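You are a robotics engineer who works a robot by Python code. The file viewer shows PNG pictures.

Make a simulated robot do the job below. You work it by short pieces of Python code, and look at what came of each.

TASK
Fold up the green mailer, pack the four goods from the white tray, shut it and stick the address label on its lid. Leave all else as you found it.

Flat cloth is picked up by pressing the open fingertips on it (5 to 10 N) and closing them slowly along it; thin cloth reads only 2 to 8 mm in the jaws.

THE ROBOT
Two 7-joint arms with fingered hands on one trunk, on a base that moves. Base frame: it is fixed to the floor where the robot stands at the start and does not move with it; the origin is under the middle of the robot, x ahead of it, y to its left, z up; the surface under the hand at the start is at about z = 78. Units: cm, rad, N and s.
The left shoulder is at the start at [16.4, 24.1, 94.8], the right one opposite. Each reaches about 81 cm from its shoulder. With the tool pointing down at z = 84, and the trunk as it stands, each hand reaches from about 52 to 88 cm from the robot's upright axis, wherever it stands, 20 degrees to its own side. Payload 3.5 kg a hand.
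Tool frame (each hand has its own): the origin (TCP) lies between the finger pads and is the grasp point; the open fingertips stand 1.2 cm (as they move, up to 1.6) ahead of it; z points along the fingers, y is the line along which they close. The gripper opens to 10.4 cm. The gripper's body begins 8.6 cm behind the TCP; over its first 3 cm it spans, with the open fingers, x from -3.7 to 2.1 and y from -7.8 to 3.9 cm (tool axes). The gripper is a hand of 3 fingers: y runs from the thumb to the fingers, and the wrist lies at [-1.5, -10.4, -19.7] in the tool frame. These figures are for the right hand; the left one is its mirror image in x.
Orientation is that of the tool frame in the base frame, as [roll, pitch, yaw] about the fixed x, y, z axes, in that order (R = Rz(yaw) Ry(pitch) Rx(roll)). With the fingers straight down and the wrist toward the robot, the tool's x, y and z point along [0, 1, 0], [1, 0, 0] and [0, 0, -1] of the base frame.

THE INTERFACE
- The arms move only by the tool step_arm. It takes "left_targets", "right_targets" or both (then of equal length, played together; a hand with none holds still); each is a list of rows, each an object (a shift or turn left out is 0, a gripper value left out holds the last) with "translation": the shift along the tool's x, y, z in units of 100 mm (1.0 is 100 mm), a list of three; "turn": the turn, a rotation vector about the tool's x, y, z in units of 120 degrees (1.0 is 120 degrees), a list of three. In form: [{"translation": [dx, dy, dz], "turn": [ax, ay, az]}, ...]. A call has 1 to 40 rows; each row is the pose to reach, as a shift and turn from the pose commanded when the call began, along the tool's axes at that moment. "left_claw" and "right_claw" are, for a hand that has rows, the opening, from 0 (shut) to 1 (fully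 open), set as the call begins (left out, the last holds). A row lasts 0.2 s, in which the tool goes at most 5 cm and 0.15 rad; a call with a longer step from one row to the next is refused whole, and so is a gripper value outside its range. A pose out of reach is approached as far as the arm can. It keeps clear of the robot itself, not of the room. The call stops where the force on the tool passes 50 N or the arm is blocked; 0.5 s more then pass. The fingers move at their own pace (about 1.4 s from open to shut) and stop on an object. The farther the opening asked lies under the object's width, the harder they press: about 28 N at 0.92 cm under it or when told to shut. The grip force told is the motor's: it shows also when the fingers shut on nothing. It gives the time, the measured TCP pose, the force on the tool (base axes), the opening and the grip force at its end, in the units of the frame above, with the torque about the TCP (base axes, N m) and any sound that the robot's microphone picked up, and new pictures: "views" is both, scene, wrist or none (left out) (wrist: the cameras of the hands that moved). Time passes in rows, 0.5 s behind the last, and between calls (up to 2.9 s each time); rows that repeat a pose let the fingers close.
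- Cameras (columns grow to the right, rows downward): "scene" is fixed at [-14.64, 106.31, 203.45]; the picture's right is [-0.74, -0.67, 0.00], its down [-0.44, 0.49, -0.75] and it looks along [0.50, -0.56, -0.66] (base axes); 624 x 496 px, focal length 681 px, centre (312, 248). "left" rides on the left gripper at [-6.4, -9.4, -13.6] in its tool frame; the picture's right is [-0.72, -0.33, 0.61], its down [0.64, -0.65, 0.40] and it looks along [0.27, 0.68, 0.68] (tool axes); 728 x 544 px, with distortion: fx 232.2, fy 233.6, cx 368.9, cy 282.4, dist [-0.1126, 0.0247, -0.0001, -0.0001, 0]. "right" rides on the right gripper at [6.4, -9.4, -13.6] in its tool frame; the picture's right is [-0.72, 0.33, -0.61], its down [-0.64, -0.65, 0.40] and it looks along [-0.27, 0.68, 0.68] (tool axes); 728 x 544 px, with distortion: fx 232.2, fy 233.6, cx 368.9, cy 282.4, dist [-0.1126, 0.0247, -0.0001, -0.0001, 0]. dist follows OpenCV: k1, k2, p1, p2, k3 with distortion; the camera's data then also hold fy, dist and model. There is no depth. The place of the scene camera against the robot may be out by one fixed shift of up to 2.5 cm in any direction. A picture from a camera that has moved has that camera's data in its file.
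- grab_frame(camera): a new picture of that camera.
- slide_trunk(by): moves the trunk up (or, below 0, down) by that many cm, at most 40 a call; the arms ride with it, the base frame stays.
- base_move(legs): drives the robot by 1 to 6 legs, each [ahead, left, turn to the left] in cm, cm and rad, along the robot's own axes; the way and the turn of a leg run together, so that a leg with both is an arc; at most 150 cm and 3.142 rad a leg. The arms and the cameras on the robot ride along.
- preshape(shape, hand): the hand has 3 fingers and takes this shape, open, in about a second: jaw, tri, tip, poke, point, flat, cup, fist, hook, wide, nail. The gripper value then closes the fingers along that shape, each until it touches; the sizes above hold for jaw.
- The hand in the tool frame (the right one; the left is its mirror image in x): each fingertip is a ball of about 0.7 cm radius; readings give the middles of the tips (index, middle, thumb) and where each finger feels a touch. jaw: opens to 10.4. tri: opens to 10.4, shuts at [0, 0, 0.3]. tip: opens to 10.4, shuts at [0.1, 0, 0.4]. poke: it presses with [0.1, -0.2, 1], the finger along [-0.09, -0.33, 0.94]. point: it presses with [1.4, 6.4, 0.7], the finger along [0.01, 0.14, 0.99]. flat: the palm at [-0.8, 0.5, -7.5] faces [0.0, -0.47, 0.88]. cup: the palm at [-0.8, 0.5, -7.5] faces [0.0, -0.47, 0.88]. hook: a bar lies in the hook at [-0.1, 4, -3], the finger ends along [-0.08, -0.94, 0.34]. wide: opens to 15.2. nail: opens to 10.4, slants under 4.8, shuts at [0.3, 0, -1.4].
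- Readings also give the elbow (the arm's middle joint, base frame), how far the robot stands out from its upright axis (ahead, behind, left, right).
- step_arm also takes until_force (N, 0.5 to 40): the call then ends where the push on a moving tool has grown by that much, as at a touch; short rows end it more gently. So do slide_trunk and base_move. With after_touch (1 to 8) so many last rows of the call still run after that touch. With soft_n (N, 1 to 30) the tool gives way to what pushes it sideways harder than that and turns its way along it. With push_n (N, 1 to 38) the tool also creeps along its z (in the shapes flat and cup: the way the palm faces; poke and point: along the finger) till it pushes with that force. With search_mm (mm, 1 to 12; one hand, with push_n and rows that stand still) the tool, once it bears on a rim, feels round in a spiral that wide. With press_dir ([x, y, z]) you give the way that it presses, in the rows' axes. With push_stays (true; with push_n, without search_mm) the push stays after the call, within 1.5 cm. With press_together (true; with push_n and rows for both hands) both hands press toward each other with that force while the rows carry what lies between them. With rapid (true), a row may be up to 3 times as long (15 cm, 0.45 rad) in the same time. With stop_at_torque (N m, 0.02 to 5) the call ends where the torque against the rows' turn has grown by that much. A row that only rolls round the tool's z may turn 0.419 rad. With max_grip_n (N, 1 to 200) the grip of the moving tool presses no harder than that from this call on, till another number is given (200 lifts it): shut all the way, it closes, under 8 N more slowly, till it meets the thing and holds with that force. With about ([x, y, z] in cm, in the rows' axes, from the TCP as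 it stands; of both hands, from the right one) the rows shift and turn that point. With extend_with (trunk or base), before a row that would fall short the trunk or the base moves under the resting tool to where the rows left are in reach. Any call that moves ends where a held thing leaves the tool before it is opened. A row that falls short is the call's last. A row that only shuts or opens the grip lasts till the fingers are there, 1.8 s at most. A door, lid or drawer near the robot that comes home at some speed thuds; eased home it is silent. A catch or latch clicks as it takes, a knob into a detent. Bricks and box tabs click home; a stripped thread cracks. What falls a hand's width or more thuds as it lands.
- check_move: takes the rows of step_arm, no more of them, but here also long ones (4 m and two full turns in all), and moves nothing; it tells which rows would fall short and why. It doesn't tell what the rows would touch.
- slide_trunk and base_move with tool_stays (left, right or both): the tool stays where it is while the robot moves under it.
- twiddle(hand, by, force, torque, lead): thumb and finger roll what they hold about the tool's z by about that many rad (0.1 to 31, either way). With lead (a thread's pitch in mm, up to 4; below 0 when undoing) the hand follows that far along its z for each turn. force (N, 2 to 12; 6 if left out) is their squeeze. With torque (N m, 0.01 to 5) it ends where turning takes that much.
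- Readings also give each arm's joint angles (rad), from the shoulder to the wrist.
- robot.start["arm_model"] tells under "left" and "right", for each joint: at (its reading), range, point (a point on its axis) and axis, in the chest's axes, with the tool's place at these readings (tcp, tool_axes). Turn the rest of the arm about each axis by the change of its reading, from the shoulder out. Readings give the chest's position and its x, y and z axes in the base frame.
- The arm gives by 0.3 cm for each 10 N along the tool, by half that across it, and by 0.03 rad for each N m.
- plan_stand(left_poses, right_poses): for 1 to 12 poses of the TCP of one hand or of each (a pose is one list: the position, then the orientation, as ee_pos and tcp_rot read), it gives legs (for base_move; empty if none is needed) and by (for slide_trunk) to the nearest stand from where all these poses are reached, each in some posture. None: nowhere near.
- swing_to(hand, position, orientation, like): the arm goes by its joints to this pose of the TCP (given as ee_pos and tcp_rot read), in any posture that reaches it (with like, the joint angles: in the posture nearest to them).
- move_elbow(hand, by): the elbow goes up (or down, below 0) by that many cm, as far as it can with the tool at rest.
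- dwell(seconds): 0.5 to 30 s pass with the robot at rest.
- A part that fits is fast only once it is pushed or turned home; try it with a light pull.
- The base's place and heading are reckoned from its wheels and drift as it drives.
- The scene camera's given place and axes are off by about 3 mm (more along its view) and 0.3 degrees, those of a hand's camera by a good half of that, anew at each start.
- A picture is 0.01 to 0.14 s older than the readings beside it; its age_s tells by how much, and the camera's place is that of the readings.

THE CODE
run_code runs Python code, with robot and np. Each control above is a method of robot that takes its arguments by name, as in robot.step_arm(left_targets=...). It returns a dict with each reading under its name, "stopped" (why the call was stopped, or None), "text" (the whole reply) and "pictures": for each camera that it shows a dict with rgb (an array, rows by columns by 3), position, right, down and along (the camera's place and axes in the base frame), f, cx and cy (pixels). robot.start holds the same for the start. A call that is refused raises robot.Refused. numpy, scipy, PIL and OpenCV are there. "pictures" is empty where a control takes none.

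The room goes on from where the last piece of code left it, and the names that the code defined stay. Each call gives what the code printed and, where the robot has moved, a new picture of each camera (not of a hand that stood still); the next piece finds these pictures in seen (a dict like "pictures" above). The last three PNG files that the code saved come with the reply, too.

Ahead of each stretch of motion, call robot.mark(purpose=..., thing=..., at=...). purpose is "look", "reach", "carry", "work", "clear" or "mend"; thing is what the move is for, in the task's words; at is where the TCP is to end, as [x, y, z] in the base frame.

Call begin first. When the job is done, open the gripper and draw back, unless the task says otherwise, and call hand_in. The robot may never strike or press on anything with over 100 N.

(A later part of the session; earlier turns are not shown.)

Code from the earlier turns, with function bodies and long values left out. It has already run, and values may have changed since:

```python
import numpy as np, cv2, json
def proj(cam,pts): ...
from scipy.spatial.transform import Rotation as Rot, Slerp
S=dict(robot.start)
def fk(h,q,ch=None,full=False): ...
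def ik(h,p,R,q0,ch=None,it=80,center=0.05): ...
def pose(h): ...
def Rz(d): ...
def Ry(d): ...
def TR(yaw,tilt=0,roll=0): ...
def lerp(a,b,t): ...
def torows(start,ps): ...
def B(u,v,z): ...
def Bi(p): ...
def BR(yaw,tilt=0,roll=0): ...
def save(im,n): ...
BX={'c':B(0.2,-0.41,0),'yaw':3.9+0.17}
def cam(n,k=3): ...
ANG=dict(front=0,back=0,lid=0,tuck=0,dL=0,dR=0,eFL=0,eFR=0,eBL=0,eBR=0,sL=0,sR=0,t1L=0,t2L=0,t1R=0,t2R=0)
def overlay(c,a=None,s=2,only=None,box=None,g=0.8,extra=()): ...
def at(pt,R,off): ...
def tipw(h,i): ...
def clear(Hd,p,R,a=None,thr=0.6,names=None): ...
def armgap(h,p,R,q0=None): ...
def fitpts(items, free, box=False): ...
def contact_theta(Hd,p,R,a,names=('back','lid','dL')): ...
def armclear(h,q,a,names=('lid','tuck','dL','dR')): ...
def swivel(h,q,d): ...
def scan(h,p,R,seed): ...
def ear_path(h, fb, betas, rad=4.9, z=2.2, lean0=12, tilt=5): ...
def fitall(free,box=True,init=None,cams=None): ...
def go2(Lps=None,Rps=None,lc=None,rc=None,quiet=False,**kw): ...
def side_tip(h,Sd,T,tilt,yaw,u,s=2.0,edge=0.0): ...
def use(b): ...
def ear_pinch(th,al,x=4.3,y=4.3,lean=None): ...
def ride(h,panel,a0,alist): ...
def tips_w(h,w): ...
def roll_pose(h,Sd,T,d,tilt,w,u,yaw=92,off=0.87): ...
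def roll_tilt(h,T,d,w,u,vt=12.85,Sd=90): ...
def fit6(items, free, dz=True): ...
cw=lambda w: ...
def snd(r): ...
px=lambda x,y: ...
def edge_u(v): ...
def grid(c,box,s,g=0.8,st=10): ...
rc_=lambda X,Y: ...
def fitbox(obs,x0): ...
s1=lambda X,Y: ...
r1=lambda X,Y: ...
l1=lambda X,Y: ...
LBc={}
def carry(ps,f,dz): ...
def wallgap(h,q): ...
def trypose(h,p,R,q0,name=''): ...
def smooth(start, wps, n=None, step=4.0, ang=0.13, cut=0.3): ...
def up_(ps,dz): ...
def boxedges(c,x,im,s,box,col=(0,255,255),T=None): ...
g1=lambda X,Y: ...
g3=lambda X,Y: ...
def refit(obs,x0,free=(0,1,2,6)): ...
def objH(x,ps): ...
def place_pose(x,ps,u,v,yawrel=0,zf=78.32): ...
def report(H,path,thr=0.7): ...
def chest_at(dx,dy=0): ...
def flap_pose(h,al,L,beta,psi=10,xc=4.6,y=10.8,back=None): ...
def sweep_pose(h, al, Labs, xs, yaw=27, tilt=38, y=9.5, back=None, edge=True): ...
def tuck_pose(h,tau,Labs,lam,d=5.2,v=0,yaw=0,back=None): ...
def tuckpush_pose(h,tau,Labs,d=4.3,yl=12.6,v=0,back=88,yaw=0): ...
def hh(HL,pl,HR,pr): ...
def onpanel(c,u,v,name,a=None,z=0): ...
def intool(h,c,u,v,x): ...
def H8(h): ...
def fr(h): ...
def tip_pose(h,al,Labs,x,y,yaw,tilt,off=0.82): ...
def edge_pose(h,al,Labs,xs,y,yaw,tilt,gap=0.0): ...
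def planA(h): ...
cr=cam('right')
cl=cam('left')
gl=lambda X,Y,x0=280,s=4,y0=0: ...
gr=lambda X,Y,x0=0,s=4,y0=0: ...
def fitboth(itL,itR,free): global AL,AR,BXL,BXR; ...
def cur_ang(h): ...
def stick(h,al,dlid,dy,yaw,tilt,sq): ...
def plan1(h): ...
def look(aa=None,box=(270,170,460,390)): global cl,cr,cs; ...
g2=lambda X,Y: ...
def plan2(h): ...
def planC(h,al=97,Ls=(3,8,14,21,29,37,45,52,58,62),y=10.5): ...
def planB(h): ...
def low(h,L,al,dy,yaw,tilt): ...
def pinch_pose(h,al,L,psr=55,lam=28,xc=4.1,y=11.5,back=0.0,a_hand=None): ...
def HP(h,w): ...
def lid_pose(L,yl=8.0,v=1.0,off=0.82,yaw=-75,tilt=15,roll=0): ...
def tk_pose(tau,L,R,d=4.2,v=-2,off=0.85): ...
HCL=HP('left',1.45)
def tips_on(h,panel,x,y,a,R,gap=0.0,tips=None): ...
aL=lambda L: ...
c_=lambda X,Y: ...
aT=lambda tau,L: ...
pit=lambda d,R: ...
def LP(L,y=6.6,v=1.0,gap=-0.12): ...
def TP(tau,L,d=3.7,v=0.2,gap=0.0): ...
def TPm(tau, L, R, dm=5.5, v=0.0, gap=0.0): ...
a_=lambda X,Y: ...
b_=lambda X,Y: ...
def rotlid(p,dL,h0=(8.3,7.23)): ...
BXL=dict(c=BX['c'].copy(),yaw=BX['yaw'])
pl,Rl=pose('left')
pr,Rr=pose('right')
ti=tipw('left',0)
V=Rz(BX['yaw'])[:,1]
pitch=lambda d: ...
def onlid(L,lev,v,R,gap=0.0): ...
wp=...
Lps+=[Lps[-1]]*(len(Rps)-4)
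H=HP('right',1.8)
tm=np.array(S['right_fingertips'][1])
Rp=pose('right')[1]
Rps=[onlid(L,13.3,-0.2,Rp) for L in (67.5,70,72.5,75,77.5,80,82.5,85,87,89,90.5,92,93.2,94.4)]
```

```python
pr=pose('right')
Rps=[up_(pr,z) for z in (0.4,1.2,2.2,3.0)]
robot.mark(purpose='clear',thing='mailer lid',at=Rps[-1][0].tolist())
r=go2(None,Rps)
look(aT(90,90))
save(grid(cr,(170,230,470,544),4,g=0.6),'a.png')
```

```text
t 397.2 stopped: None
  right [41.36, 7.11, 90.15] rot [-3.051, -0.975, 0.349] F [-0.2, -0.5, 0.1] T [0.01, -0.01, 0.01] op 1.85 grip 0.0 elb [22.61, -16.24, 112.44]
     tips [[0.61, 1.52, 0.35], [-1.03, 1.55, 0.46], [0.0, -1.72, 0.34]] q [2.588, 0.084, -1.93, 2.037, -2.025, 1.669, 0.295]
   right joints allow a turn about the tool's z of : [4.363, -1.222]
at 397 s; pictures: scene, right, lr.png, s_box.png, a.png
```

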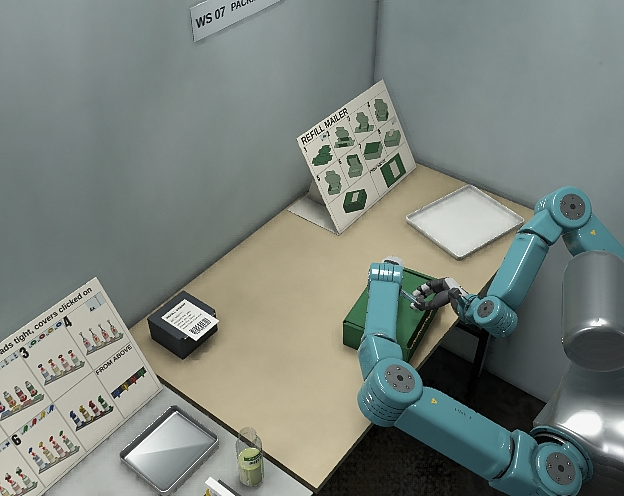

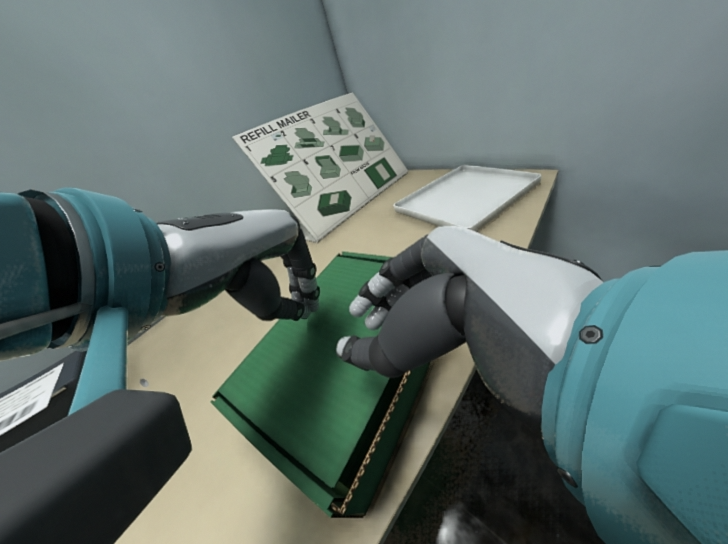

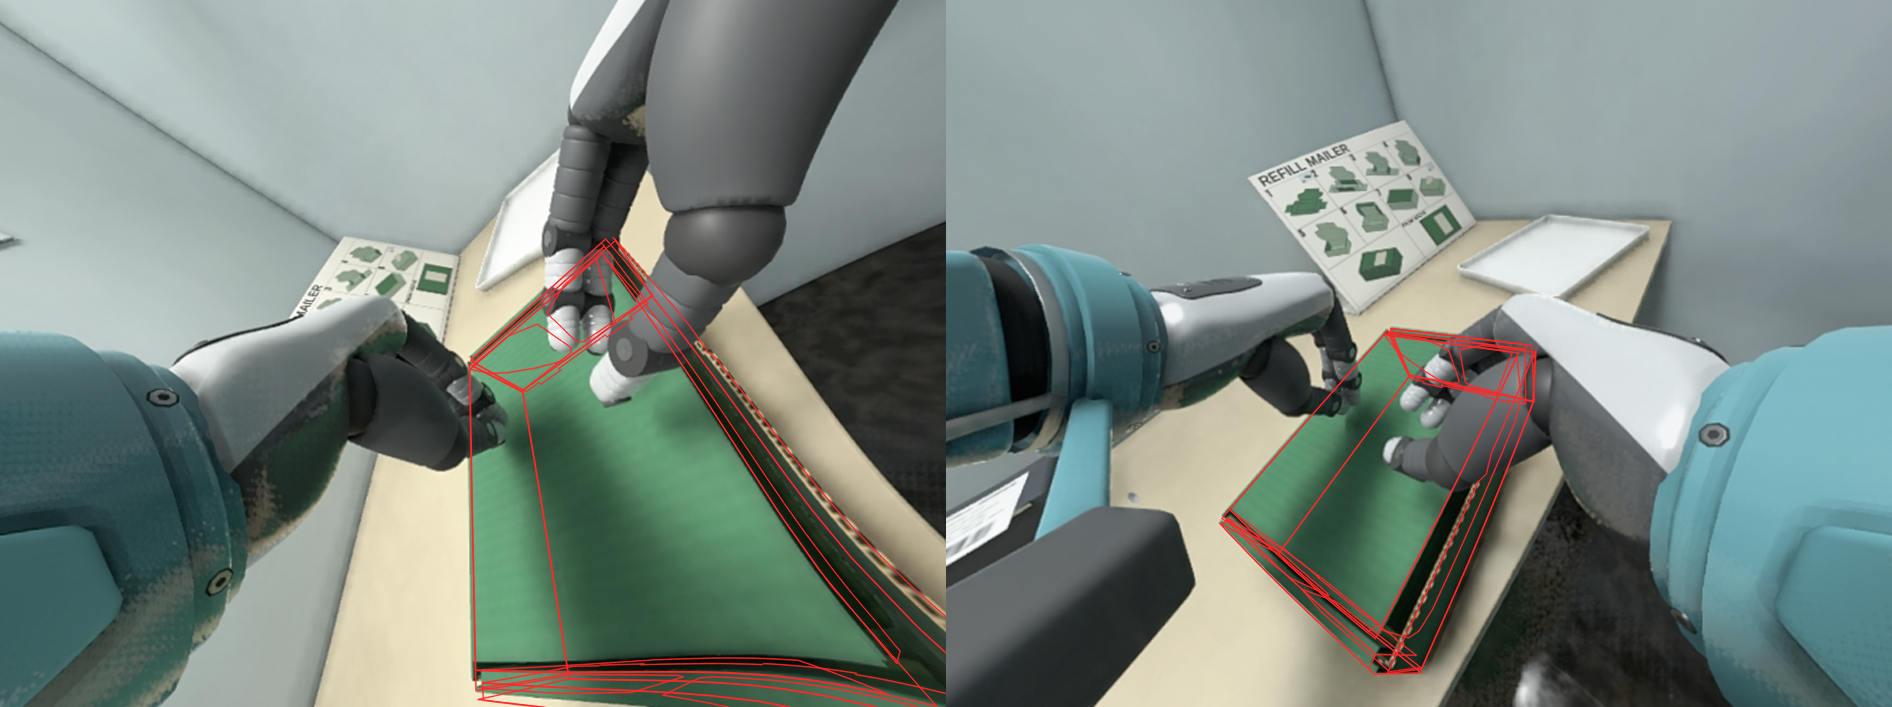

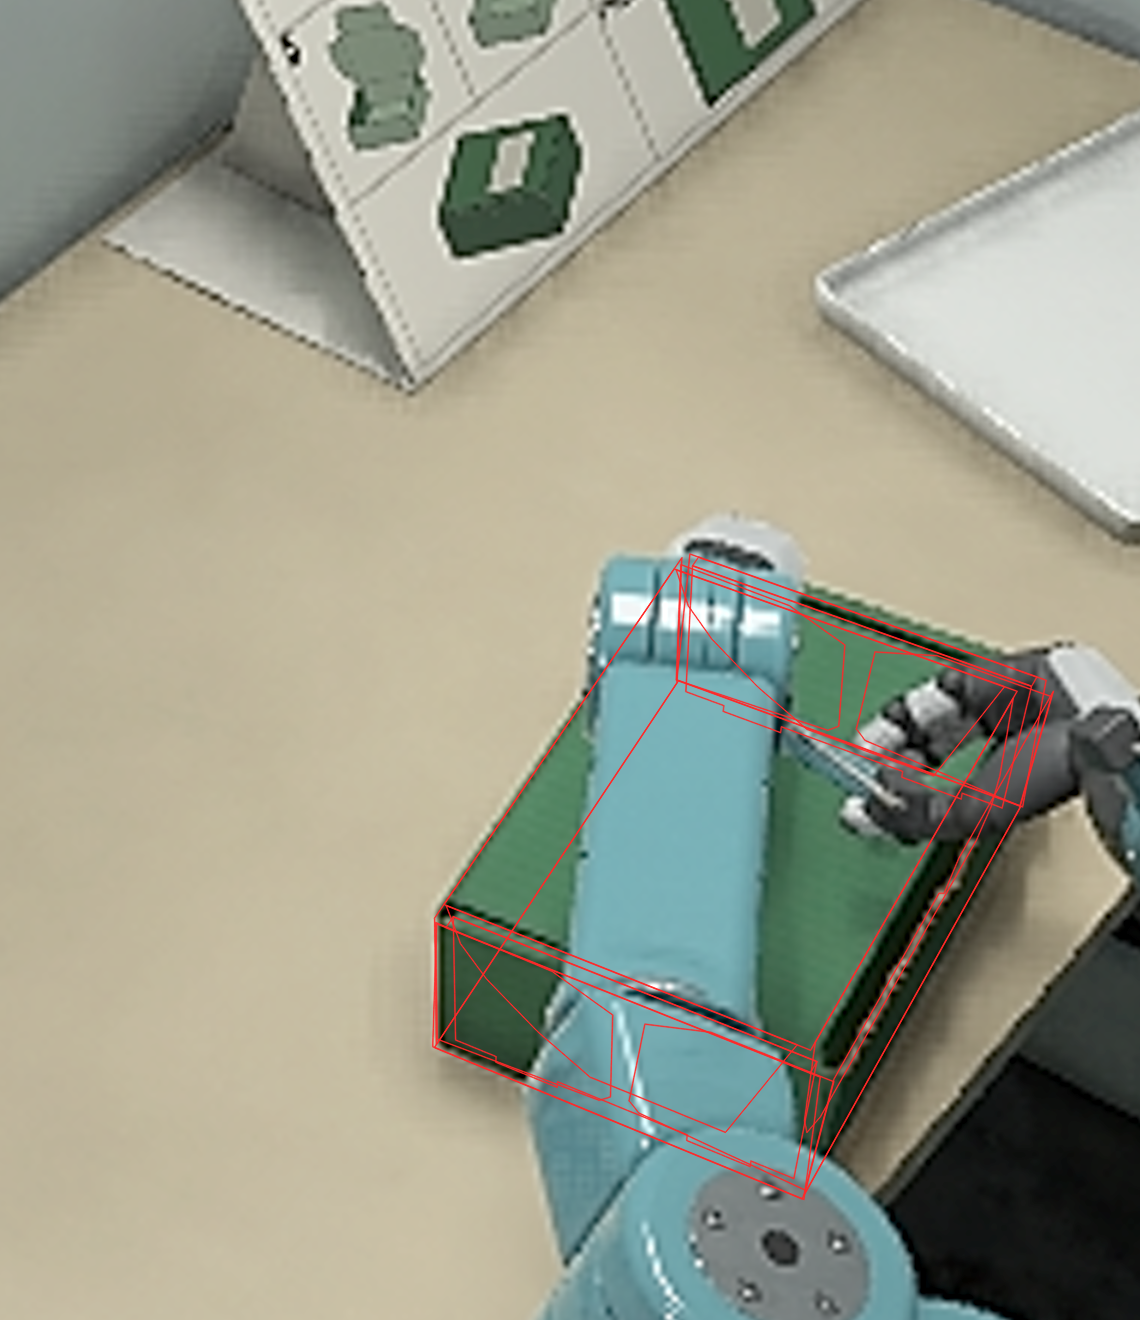

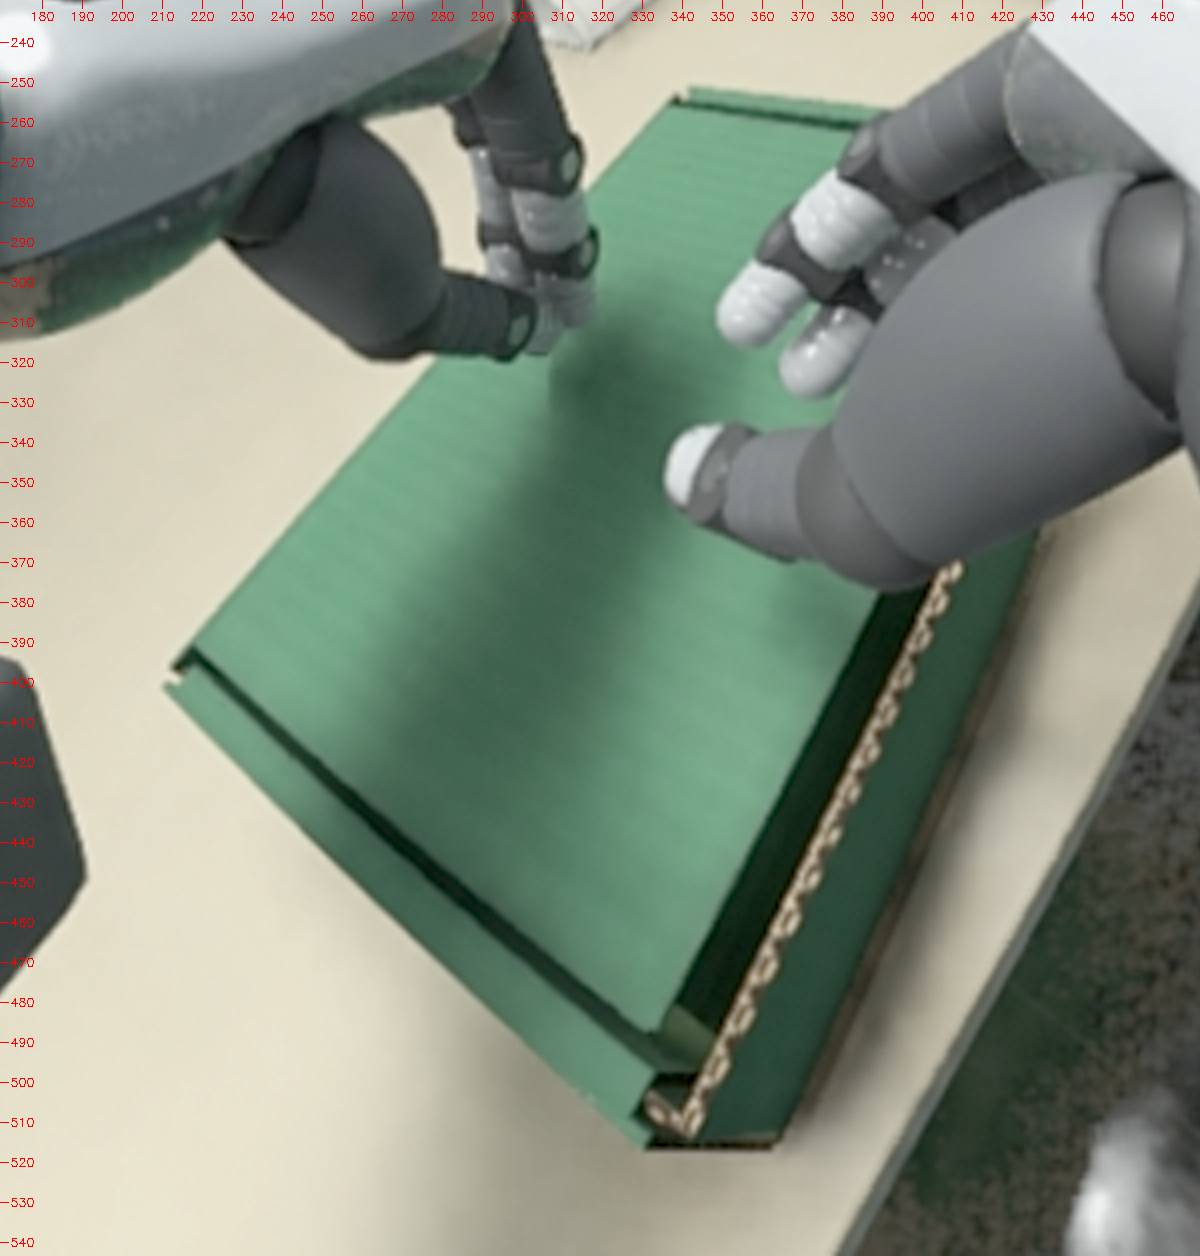

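```python
use(BXL);ANG.update(lid=93.5,tuck=88)
print(LBc)
q0=S['left_joint angles']
for tilt in (52,56,60,64,68):
    R=TR(3.8,tilt);p=np.array([74.8,43,85.6])
    q,ep,er,m=ik('left',p,R,q0)
    print('pick',tilt,q.round(2),round(ep,2),round(m,2),armgap('left',p,R,q),clear(HP('left',3),p,R,thr=5))
    R=BR(0,tilt);p,_=at(B(-4.2,0,8.05),R,(0,-0.8,0.3))
    q,ep,er,m=ik('left',p,R,q);pts=fk('left',q,None,True)[2]
    print('  place',q.round(2),round(ep,2),round(m,2),pts[3].round(0),pts[5].round(0),clear(HP('left',1.5),p,R,thr=1.5,names=['lid','front']))
    print('  ',robot.check_move(left_targets=torows(pose('left'),[(np.array([60,35,95.]),TR(3.8,tilt)),(np.array([74.8,43,85.6]),TR(3.8,tilt)),(np.array([60,30,97.]),TR(3.8,tilt)),up_((p,R),6),(p,R)]))['text'][:400].split('left finger')[0])
```

```text
{'FL': array([84.66, 47.39, 85.66]), 'FR': array([85.11, 39.86, 85.67]), 'NR': array([73.67, 39.04, 85.46]), 'NL': array([73.08, 46.69, 85.59]), 'dTNR': array([77.2 , 37.2 , 85.32]), 'dTNL': array([76.26, 48.92, 85.31]), 'dBNR': array([77.24, 37.33, 78.16]), 'dTFR': array([87.76, 38.03, 85.45]), 'barR': array([76.29, 38.38, 85.44])}
pick 52 [ 1.68  0.47 -0.95  0.65 -0.08 -0.18  1.1 ] 0.0 0.62 ik 0.0 el [25. 43. 89.] wr [53. 43. 90.] bottle 7.8 {}
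  place [ 1.   -0.21 -0.97  1.93 -1.02 -1.6   0.78] 0.0 0.19 [15. 23. 73.] [21.  3. 91.] {'index/lid': 1.4, 'middle/lid': 1.4, 'thumb/lid': 0.2, 'thumb/front': 0.7}
   left hand would fall short: row 4, 5 (row 4: the arm would meet the other arm; short by 12.7 cm and 0.07 rad; another posture of the arm reaches the last pose; with extend_with the robot looks for a place from which the rows are in reach)

pick 56 [ 1.58  0.41 -0.68  0.66 -0.35 -0.12  1.13] 0.0 0.62 ik 0.0 el [25. 42. 87.] wr [53. 43. 88.] bottle 7.8 {}
  place [ 0.98 -0.19 -1.    1.92 -1.09 -1.54  0.82] 0.0 0.21 [15. 24. 72.] [21.  3. 89.] {'index/lid': 1.4, 'middle/lid': 1.4, 'thumb/lid': 0.2, 'thumb/front': 0.5}
   left hand would fall short: row 4, 5 (row 4: the arm would meet the other arm; short by 12.7 cm and 0.07 rad; another posture of the arm reaches the last pose; with extend_with the robot looks for a place from which the rows are in reach)

pick 60 [ 1.51  0.32 -0.35  0.64 -0.59 -0.02  1.05] 0.0 0.6 ik 0.0 el [25. 40. 85.] wr [52. 43. 86.] bottle 8.3 {'wrist/table': 3.9, 'cam/table': 4.0}
  place [ 0.95 -0.17 -1.02  1.91 -1.15 -1.49  0.86] 0.0 0.23 [14. 24. 72.] [21.  3. 88.] {'index/lid': 1.5, 'middle/lid': 1.5, 'thumb/lid': 0.1, 'thumb/front': 0.2}
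   left hand would fall short: row 4, 5 (row 4: the arm would meet the other arm; short by 12.7 cm and 0.07 rad; another posture of the arm reaches the last pose; with extend_with the robot looks for a place from which the rows are in reach)

pick 64 [ 1.49  0.22 -0.04  0.59 -0.69  0.12  0.84] 0.0 0.56 ik 0.0 el [25. 38. 85.] wr [52. 43. 85.] bottle 8.8 {'wrist/table': 2.4, 'cam/table': 2.8}
  place [ 0.93 -0.15 -1.04  1.9  -1.22 -1.44  0.92] 0.0 0.25 [14. 25. 71.] [21.  2. 86.] {'thumb/lid': -0.1, 'thumb/front': 0.0}
   left hand would fall short: row 4, 5 (row 4: the arm would meet the other arm; short by 12.3 cm and 0.07 rad; another posture of the arm reaches the last pose; with extend_with the robot looks for a place from which the rows are in reach)

pick 68 [ 1.5   0.17  0.15  0.51 -0.64  0.26  0.6 ] 0.0 0.47 ik 0.0 el [25. 37. 85.] wr [53. 43. 83.] bottle 9.1 {'wrist/table': 0.8, 'cam/table': 1.6, 'thumb/table': 4.9}
  place [ 0.91 -0.13 -1.05  1.88 -1.3  -1.39  0.97] 0.0 0.27 [13. 25. 71.] [21.  2. 85.] {'thumb/lid': -0.3, 'thumb/front': -0.2}
   left hand would fall short: row 4, 5 (row 4: the arm would meet the other arm; short by 11.3 cm and 0.052 rad; another posture of the arm reaches the last pose; with extend_with the robot looks for a place from which the rows are in reach)
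at 397 s; pictures: scene
```

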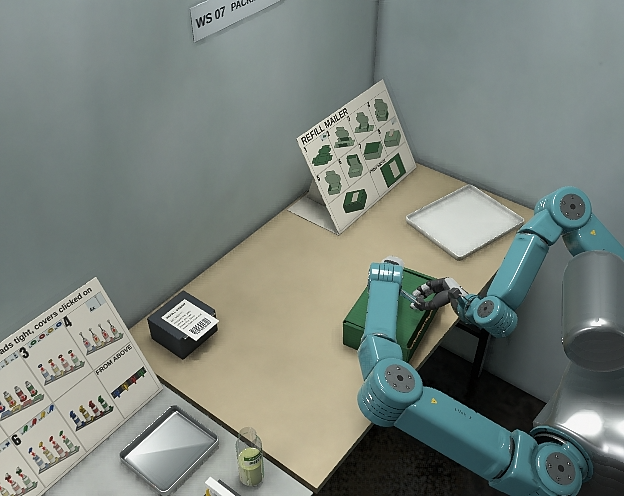

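```python
use(BXL)
pl=pose('left');pr=pose('right')
RG=TR(3.8,57);preG=(np.array([67.5,42.6,90.5]),RG)
mixR=lambda a,b,t:lerp(a,b,t)[1]
Lw=[(np.array([50.5,14,92.5]),mixR(pl,preG,0.12)),(np.array([57,30,95]),mixR(pl,preG,0.62)),preG]
Lps=smooth(pl,Lw,n=19)
RW=TR(33,12);wR=(B(3.0,-9.5,13),RW)
Rw=[(np.array([42.5,2.5,91.5]),mixR(pr,wR,0.12)),(np.array([47,-1.5,92.5]),mixR(pr,wR,0.65)),wR]
Rps=[pr]*2+smooth(pr,Rw,n=17)
ql=S['left_joint angles'];qr=S['right_joint angles'];HL=HP('left',2);HR=HP('right',1)
for a,b in zip(Lps,Rps):
    ql=ik('left',*a,ql,center=0.02)[0];qr=ik('right',*b,qr,center=0.02)[0]
    print(a[0].round(0),round(hh(HL,a,HR,b),1),clear(HL,*a,thr=2.5),clear(HR,*b,thr=2),armgap('left',*a,ql)[7:],qr.round(1))
rows=dict(left_targets=torows(pl,Lps),right_targets=torows(pr,Rps))
for k,v in rows.items():
    t=np.array([[0,0,0]]+[x['translation'] for x in v])*10;w=[Rot.identity()]+[Rot.from_rotvec(np.array(x['turn'])*np.radians(120)) for x in v]
    print(k,np.linalg.norm(np.diff(t,axis=0),axis=1).max().round(2),max((w[i].inv()*w[i+1]).magnitude() for i in range(len(v))).round(3))
print(robot.check_move(**rows)['text'][:400])
```

```text
[49.  9. 89.] 4.1 {} {} el [ 25.  43. 100.] wr [ 42.  21. 106.] bottle 19.4 [ 2.6  0.1 -1.9  2.  -2.   1.7  0.3]
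[50. 10. 90.] 4.6 {} {} el [25. 44. 98.] wr [ 41.  23. 107.] bottle 18.2 [ 2.6  0.1 -1.9  2.  -2.   1.7  0.3]
[50. 13. 91.] 6.5 {} {} el [25. 46. 97.] wr [ 41.  25. 107.] bottle 17.4 [ 2.6  0.2 -1.9  2.1 -2.1  1.7  0.2]
[51. 15. 92.] 9.4 {} {} el [24. 47. 96.] wr [ 40.  27. 107.] bottle 16.8 [ 2.5  0.3 -1.9  2.1 -2.2  1.7  0.1]
[52. 17. 93.] 12.0 {} {} el [23. 48. 95.] wr [ 39.  29. 107.] bottle 16.6 [ 2.5  0.4 -1.9  2.2 -2.2  1.6 -0.1]
[53. 19. 93.] 14.3 {} {} el [22. 49. 94.] wr [ 39.  31. 107.] bottle 16.4 [ 2.4  0.5 -1.8  2.2 -2.3  1.6 -0.3]
[53. 21. 94.] 16.4 {} {} el [21. 50. 94.] wr [ 38.  32. 106.] bottle 16.2 [ 2.4  0.5 -1.8  2.2 -2.4  1.5 -0.5]
[54. 23. 94.] 18.4 {} {} el [21. 51. 93.] wr [ 38.  34. 105.] bottle 16.0 [ 2.3  0.6 -1.7  2.2 -2.4  1.5 -0.7]
[55. 25. 94.] 20.4 {} {} el [20. 52. 92.] wr [ 38.  35. 105.] bottle 15.8 [ 2.3  0.6 -1.6  2.2 -2.4  1.4 -0.9]
[56. 27. 94.] 22.3 {} {} el [19. 53. 91.] wr [ 38.  36. 104.] bottle 15.4 [ 2.2  0.7 -1.6  2.1 -2.4  1.3 -1.1]
[57. 29. 94.] 24.2 {} {} el [18. 53. 91.] wr [ 38.  37. 103.] bottle 15.0 [ 2.2  0.7 -1.5  2.1 -2.3  1.3 -1.3]
[58. 31. 94.] 26.2 {} {} el [18. 53. 90.] wr [ 38.  38. 102.] bottle 14.2 [ 2.2  0.7 -1.5  2.  -2.3  1.2 -1.5]
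[60. 33. 94.] 28.4 {} {} el [18. 53. 89.] wr [ 39.  39. 100.] bottle 13.2 [ 2.2  0.7 -1.5  2.  -2.2  1.2 -1.7]
[61. 35. 93.] 29.9 {} {} el [18. 53. 88.] wr [40. 40. 99.] bottle 12.1 [ 2.2  0.7 -1.4  1.9 -2.1  1.1 -1.9]
[63. 37. 93.] 30.6 {} {} el [18. 52. 87.] wr [41. 41. 97.] bottle 10.9 [ 2.2  0.7 -1.5  1.8 -2.   1.  -2.1]
[64. 39. 92.] 31.3 {} {} el [18. 51. 85.] wr [42. 41. 96.] bottle 9.8 [ 2.2  0.7 -1.5  1.8 -1.9  1.  -2.3]
[66. 41. 91.] 31.7 {} {} el [19. 50. 84.] wr [44. 42. 94.] bottle 8.7 [ 2.2  0.7 -1.5  1.7 -1.8  1.  -2.5]
[67. 42. 91.] 32.0 {} {} el [19. 49. 84.] wr [45. 42. 93.] bottle 8.0 [ 2.2  0.6 -1.5  1.6 -1.8  1.  -2.6]
[68. 43. 90.] 32.2 {} {} el [19. 48. 83.] wr [45. 43. 92.] bottle 7.7 [ 2.2  0.6 -1.5  1.6 -1.7  1.  -2.7]
Traceback (most recent call last):
  File "code229", line 17, in <module>
    print(k,np.linalg.norm(np.diff(t,axis=0),axis=1).max().round(2),max((w[i].inv()*w[i+1]).magnitude() for i in range(len(v))).round(3))
                                                                    ^^^^^^^^^^^^^^^^^^^^^^^^^^^^^^^^^^^^^^^^^^^^^^^^^^^^^^^^^^^^^^^^^
AttributeError: 'float' object has no attribute 'round'
at 397 s; pictures: none, as the robot has not moved
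```

```python
RW=TR(15,8,10);wR=(B(3.0,-9.5,13),RW)
Rw=[(np.array([42.5,2.5,91.5]),mixR(pr,wR,0.12)),(np.array([47,-1.5,92.5]),mixR(pr,wR,0.65)),wR]
Lps=smooth(pl,Lw,n=16);Rps=[pr]*2+smooth(pr,Rw,n=14)
def steps(start,ps):
    P=[start]+list(ps);return round(max(np.linalg.norm(P[i+1][0]-P[i][0]) for i in range(len(ps))),2),round(max(Rot.from_matrix(P[i+1][1]@P[i][1].T).magnitude() for i in range(len(ps))),3)
print(steps(pl,Lps),steps(pr,Rps),min(hh(HL,a,HR,b) for a,b in zip(Lps,Rps)),[c for c in [clear(HR,*b,thr=1.5) for b in Rps]+[clear(HL,*a,thr=1.5) for a in Lps] if c])
ck=robot.check_move(left_targets=torows(pl,Lps),right_targets=torows(pr,Rps))['text'];print(ck[:300])
if ck.startswith('every row') and steps(pl,Lps)[1]<0.15 and steps(pr,Rps)[1]<0.15:
    robot.mark(purpose='reach',thing='address label',at=preG[0].tolist())
    r=go2(Lps,Rps,lc=0.3,rc=0.03)
    cl=cam('left');cr=cam('right');cs=cam('scene')
    save(overlay(cl,s=2.5,only=[],extra=list(LBc.values())),'a.png')
    save(overlay(cs,s=10,only=[],box=(130,270,260,370),extra=list(LBc.values())),'b.png')
```

```text
(np.float64(3.04), 0.099) (np.float64(2.0), 0.126) 4.163825101823875 []
every row is in reach
left fingertips at the last pose, as now bent (base frame): [[68.1, 42.2, 90.5], [67.8, 43.7, 90.4], [67.6, 42.7, 90.0]]
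right fingertips at the last pose, as now bent (base frame): [[53.1, -0.5, 91.1], [53.5, -2.1, 90.8], [50.1, -1.9, 90.6]]
t 400.9 stopped: None
  left [67.56, 42.6, 90.64] rot [2.146, -0.002, 1.633] F [-0.5, 0.1, 0.6] T [-0.01, 0.01, 0.01] op 3.16 grip 0.1 elb [19.13, 52.62, 91.98]
     tips [[-0.6, 2.25, 0.4], [1.09, 2.34, 0.39], [-0.03, -2.26, 0.26]] q [1.772, 0.859, -1.346, 1.339, -0.22, -0.531, 1.614]
  right [51.56, -1.57, 91.14] rot [2.998, -0.174, 1.856] F [0.1, 0.8, 0.1] T [0.02, 0.01, 0.04] op 0.17 grip 0.2 elb [20.72, -30.07, 108.9]
     tips [[0.54, 0.87, 0.44], [-1.12, 0.94, 0.41], [0.06, -0.89, 0.29]] q [2.524, 0.548, -1.955, 1.555, -1.546, 0.806, -2.269]
   left joints allow a turn about the tool's z of : [1.571, -2.269]
   right joints allow a turn about the tool's z of : [1.745, -0.349]
at 401 s; pictures: scene, right, left, a.png, b.png
```

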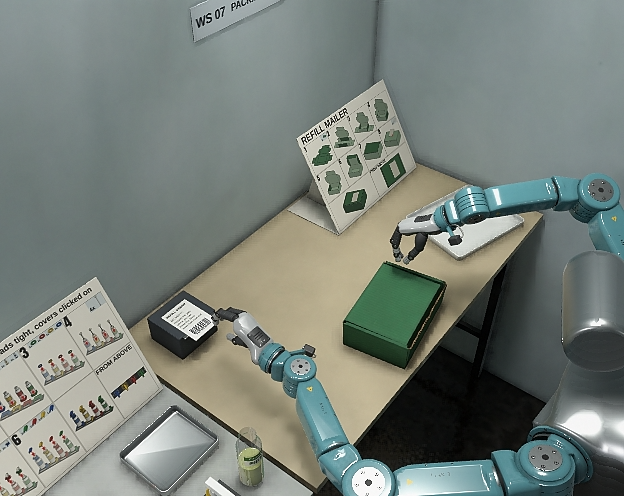

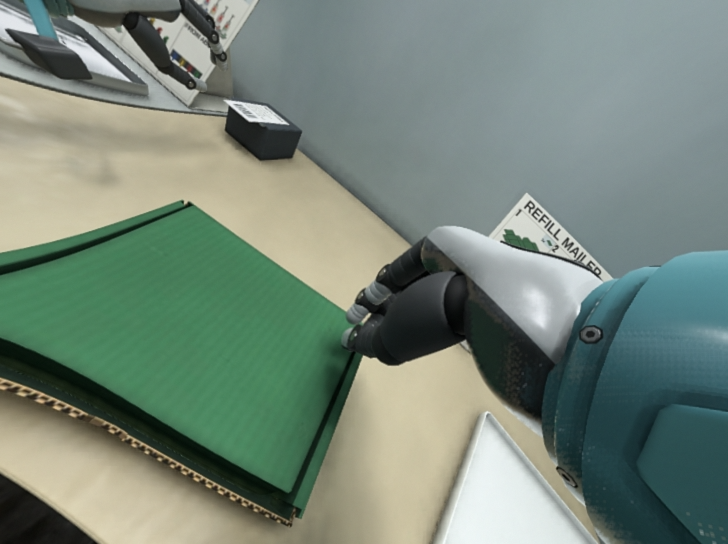

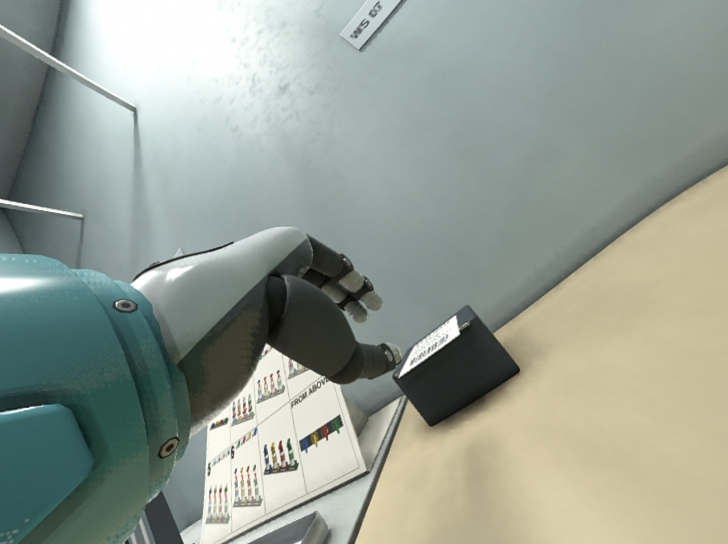

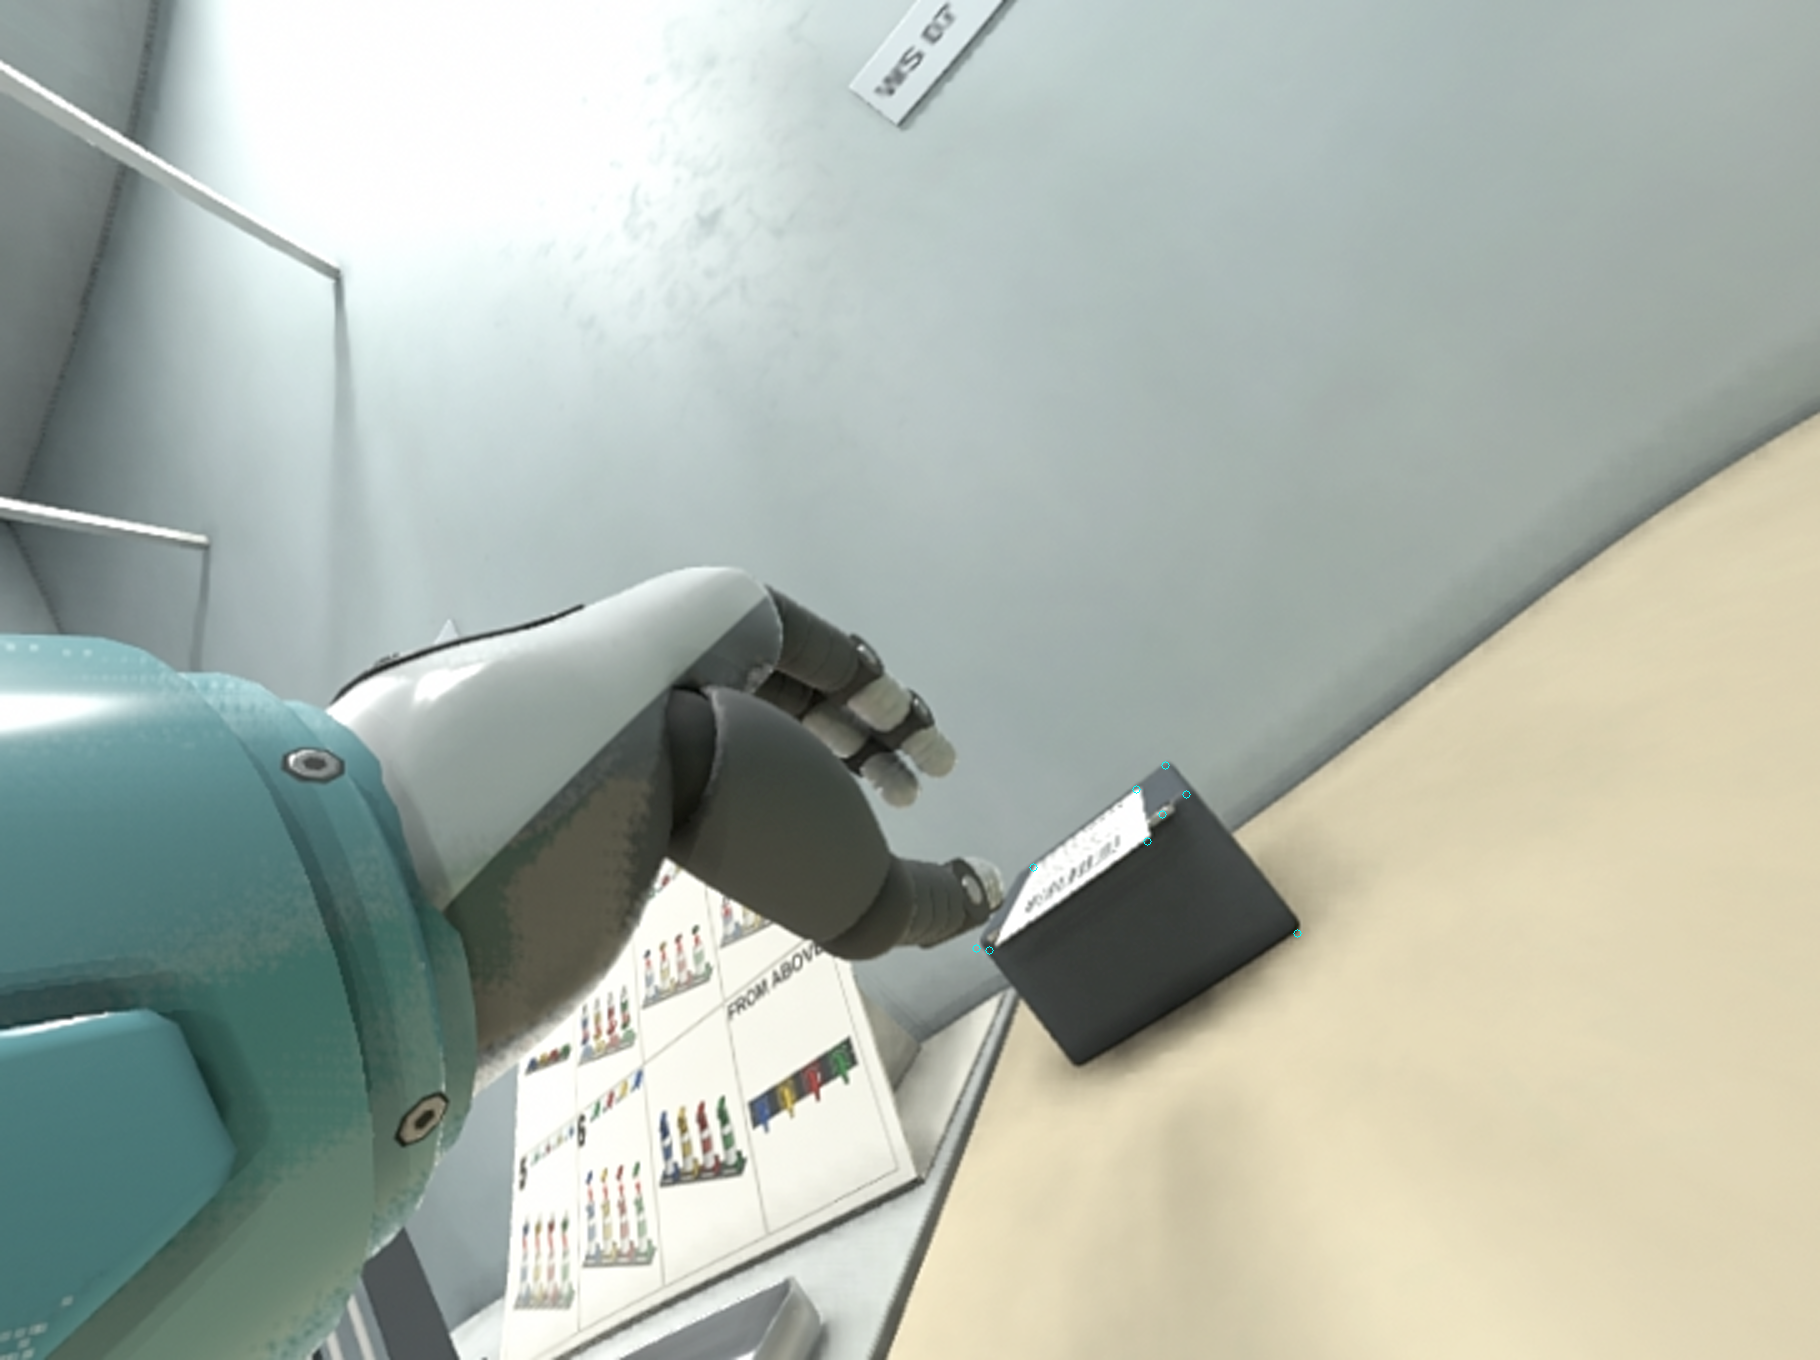

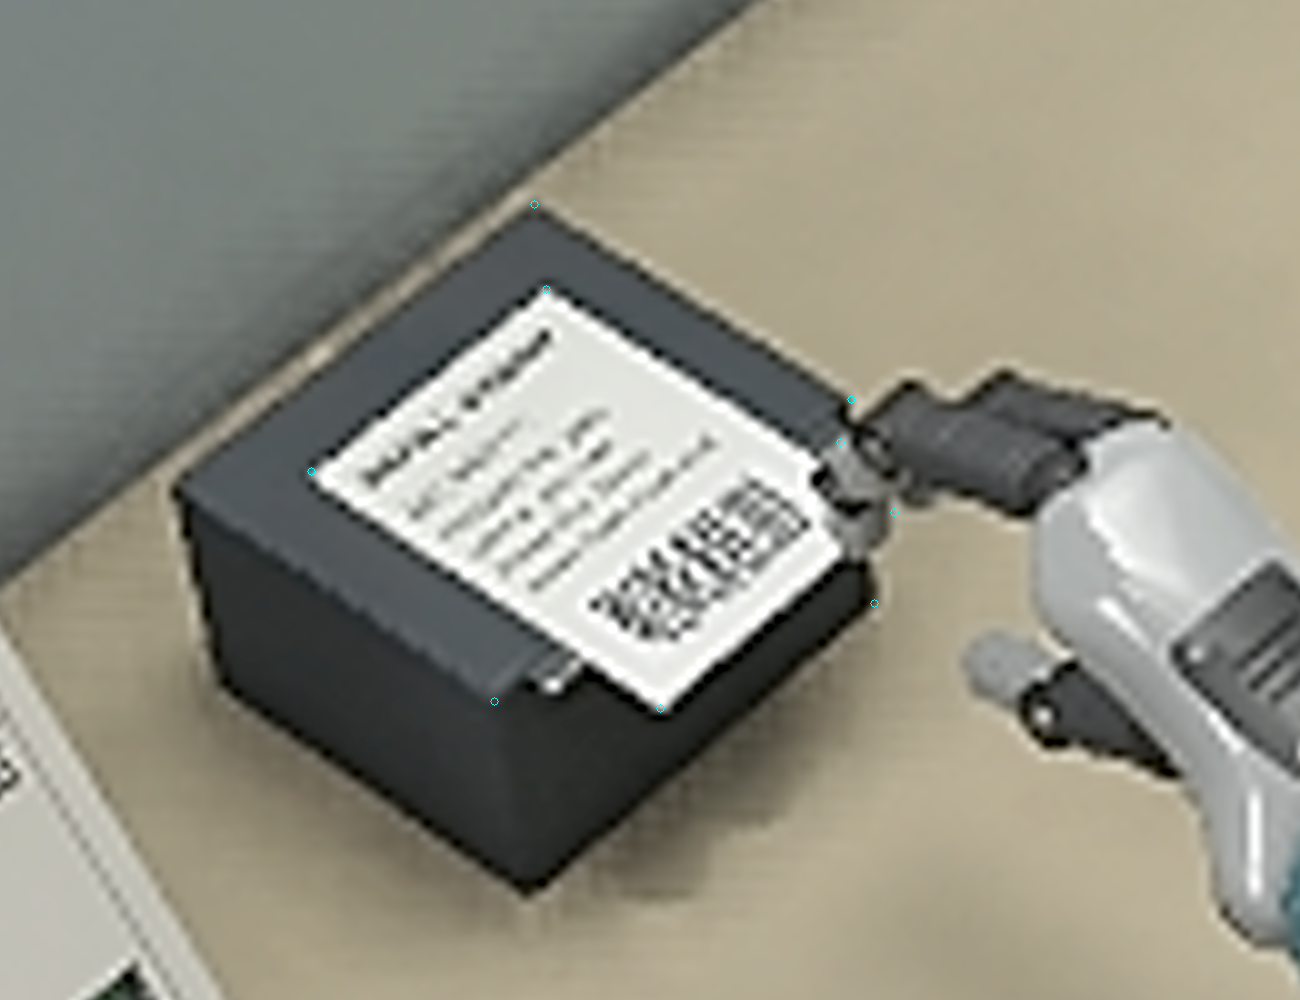

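```python
save(grid(cl,(380,295,490,395),12,g=0.9),'a.png')
save(grid(cr,(210,85,310,170),13,g=0.9),'b.png')
save(grid(cs,(330,245,460,380),9,g=0.7),'c.png')
for k in('NL','NR','FL','FR'): print(k,proj(cl,LBc[k]).round(1),proj(cr,LBc[k]).round(1),proj(cs,LBc[k]).round(1))
print(proj(cs,tipw('left',2)),proj(cl,tipw('left',2)))
```

```text
NL [395.3 379.5] [219.8  96.8] [195.6 340.4]
NR [458.6 335.9] [246.6 119.7] [219.  320.7]
FL [413.  346.6] [265.2 104.3] [160.6 316.6]
FR [454.3 315.5] [287.8 122.6] [184.2 298.5]
[227.77 335.68] [386.69 356.11]
at 401 s; pictures: a.png, b.png, c.png
```

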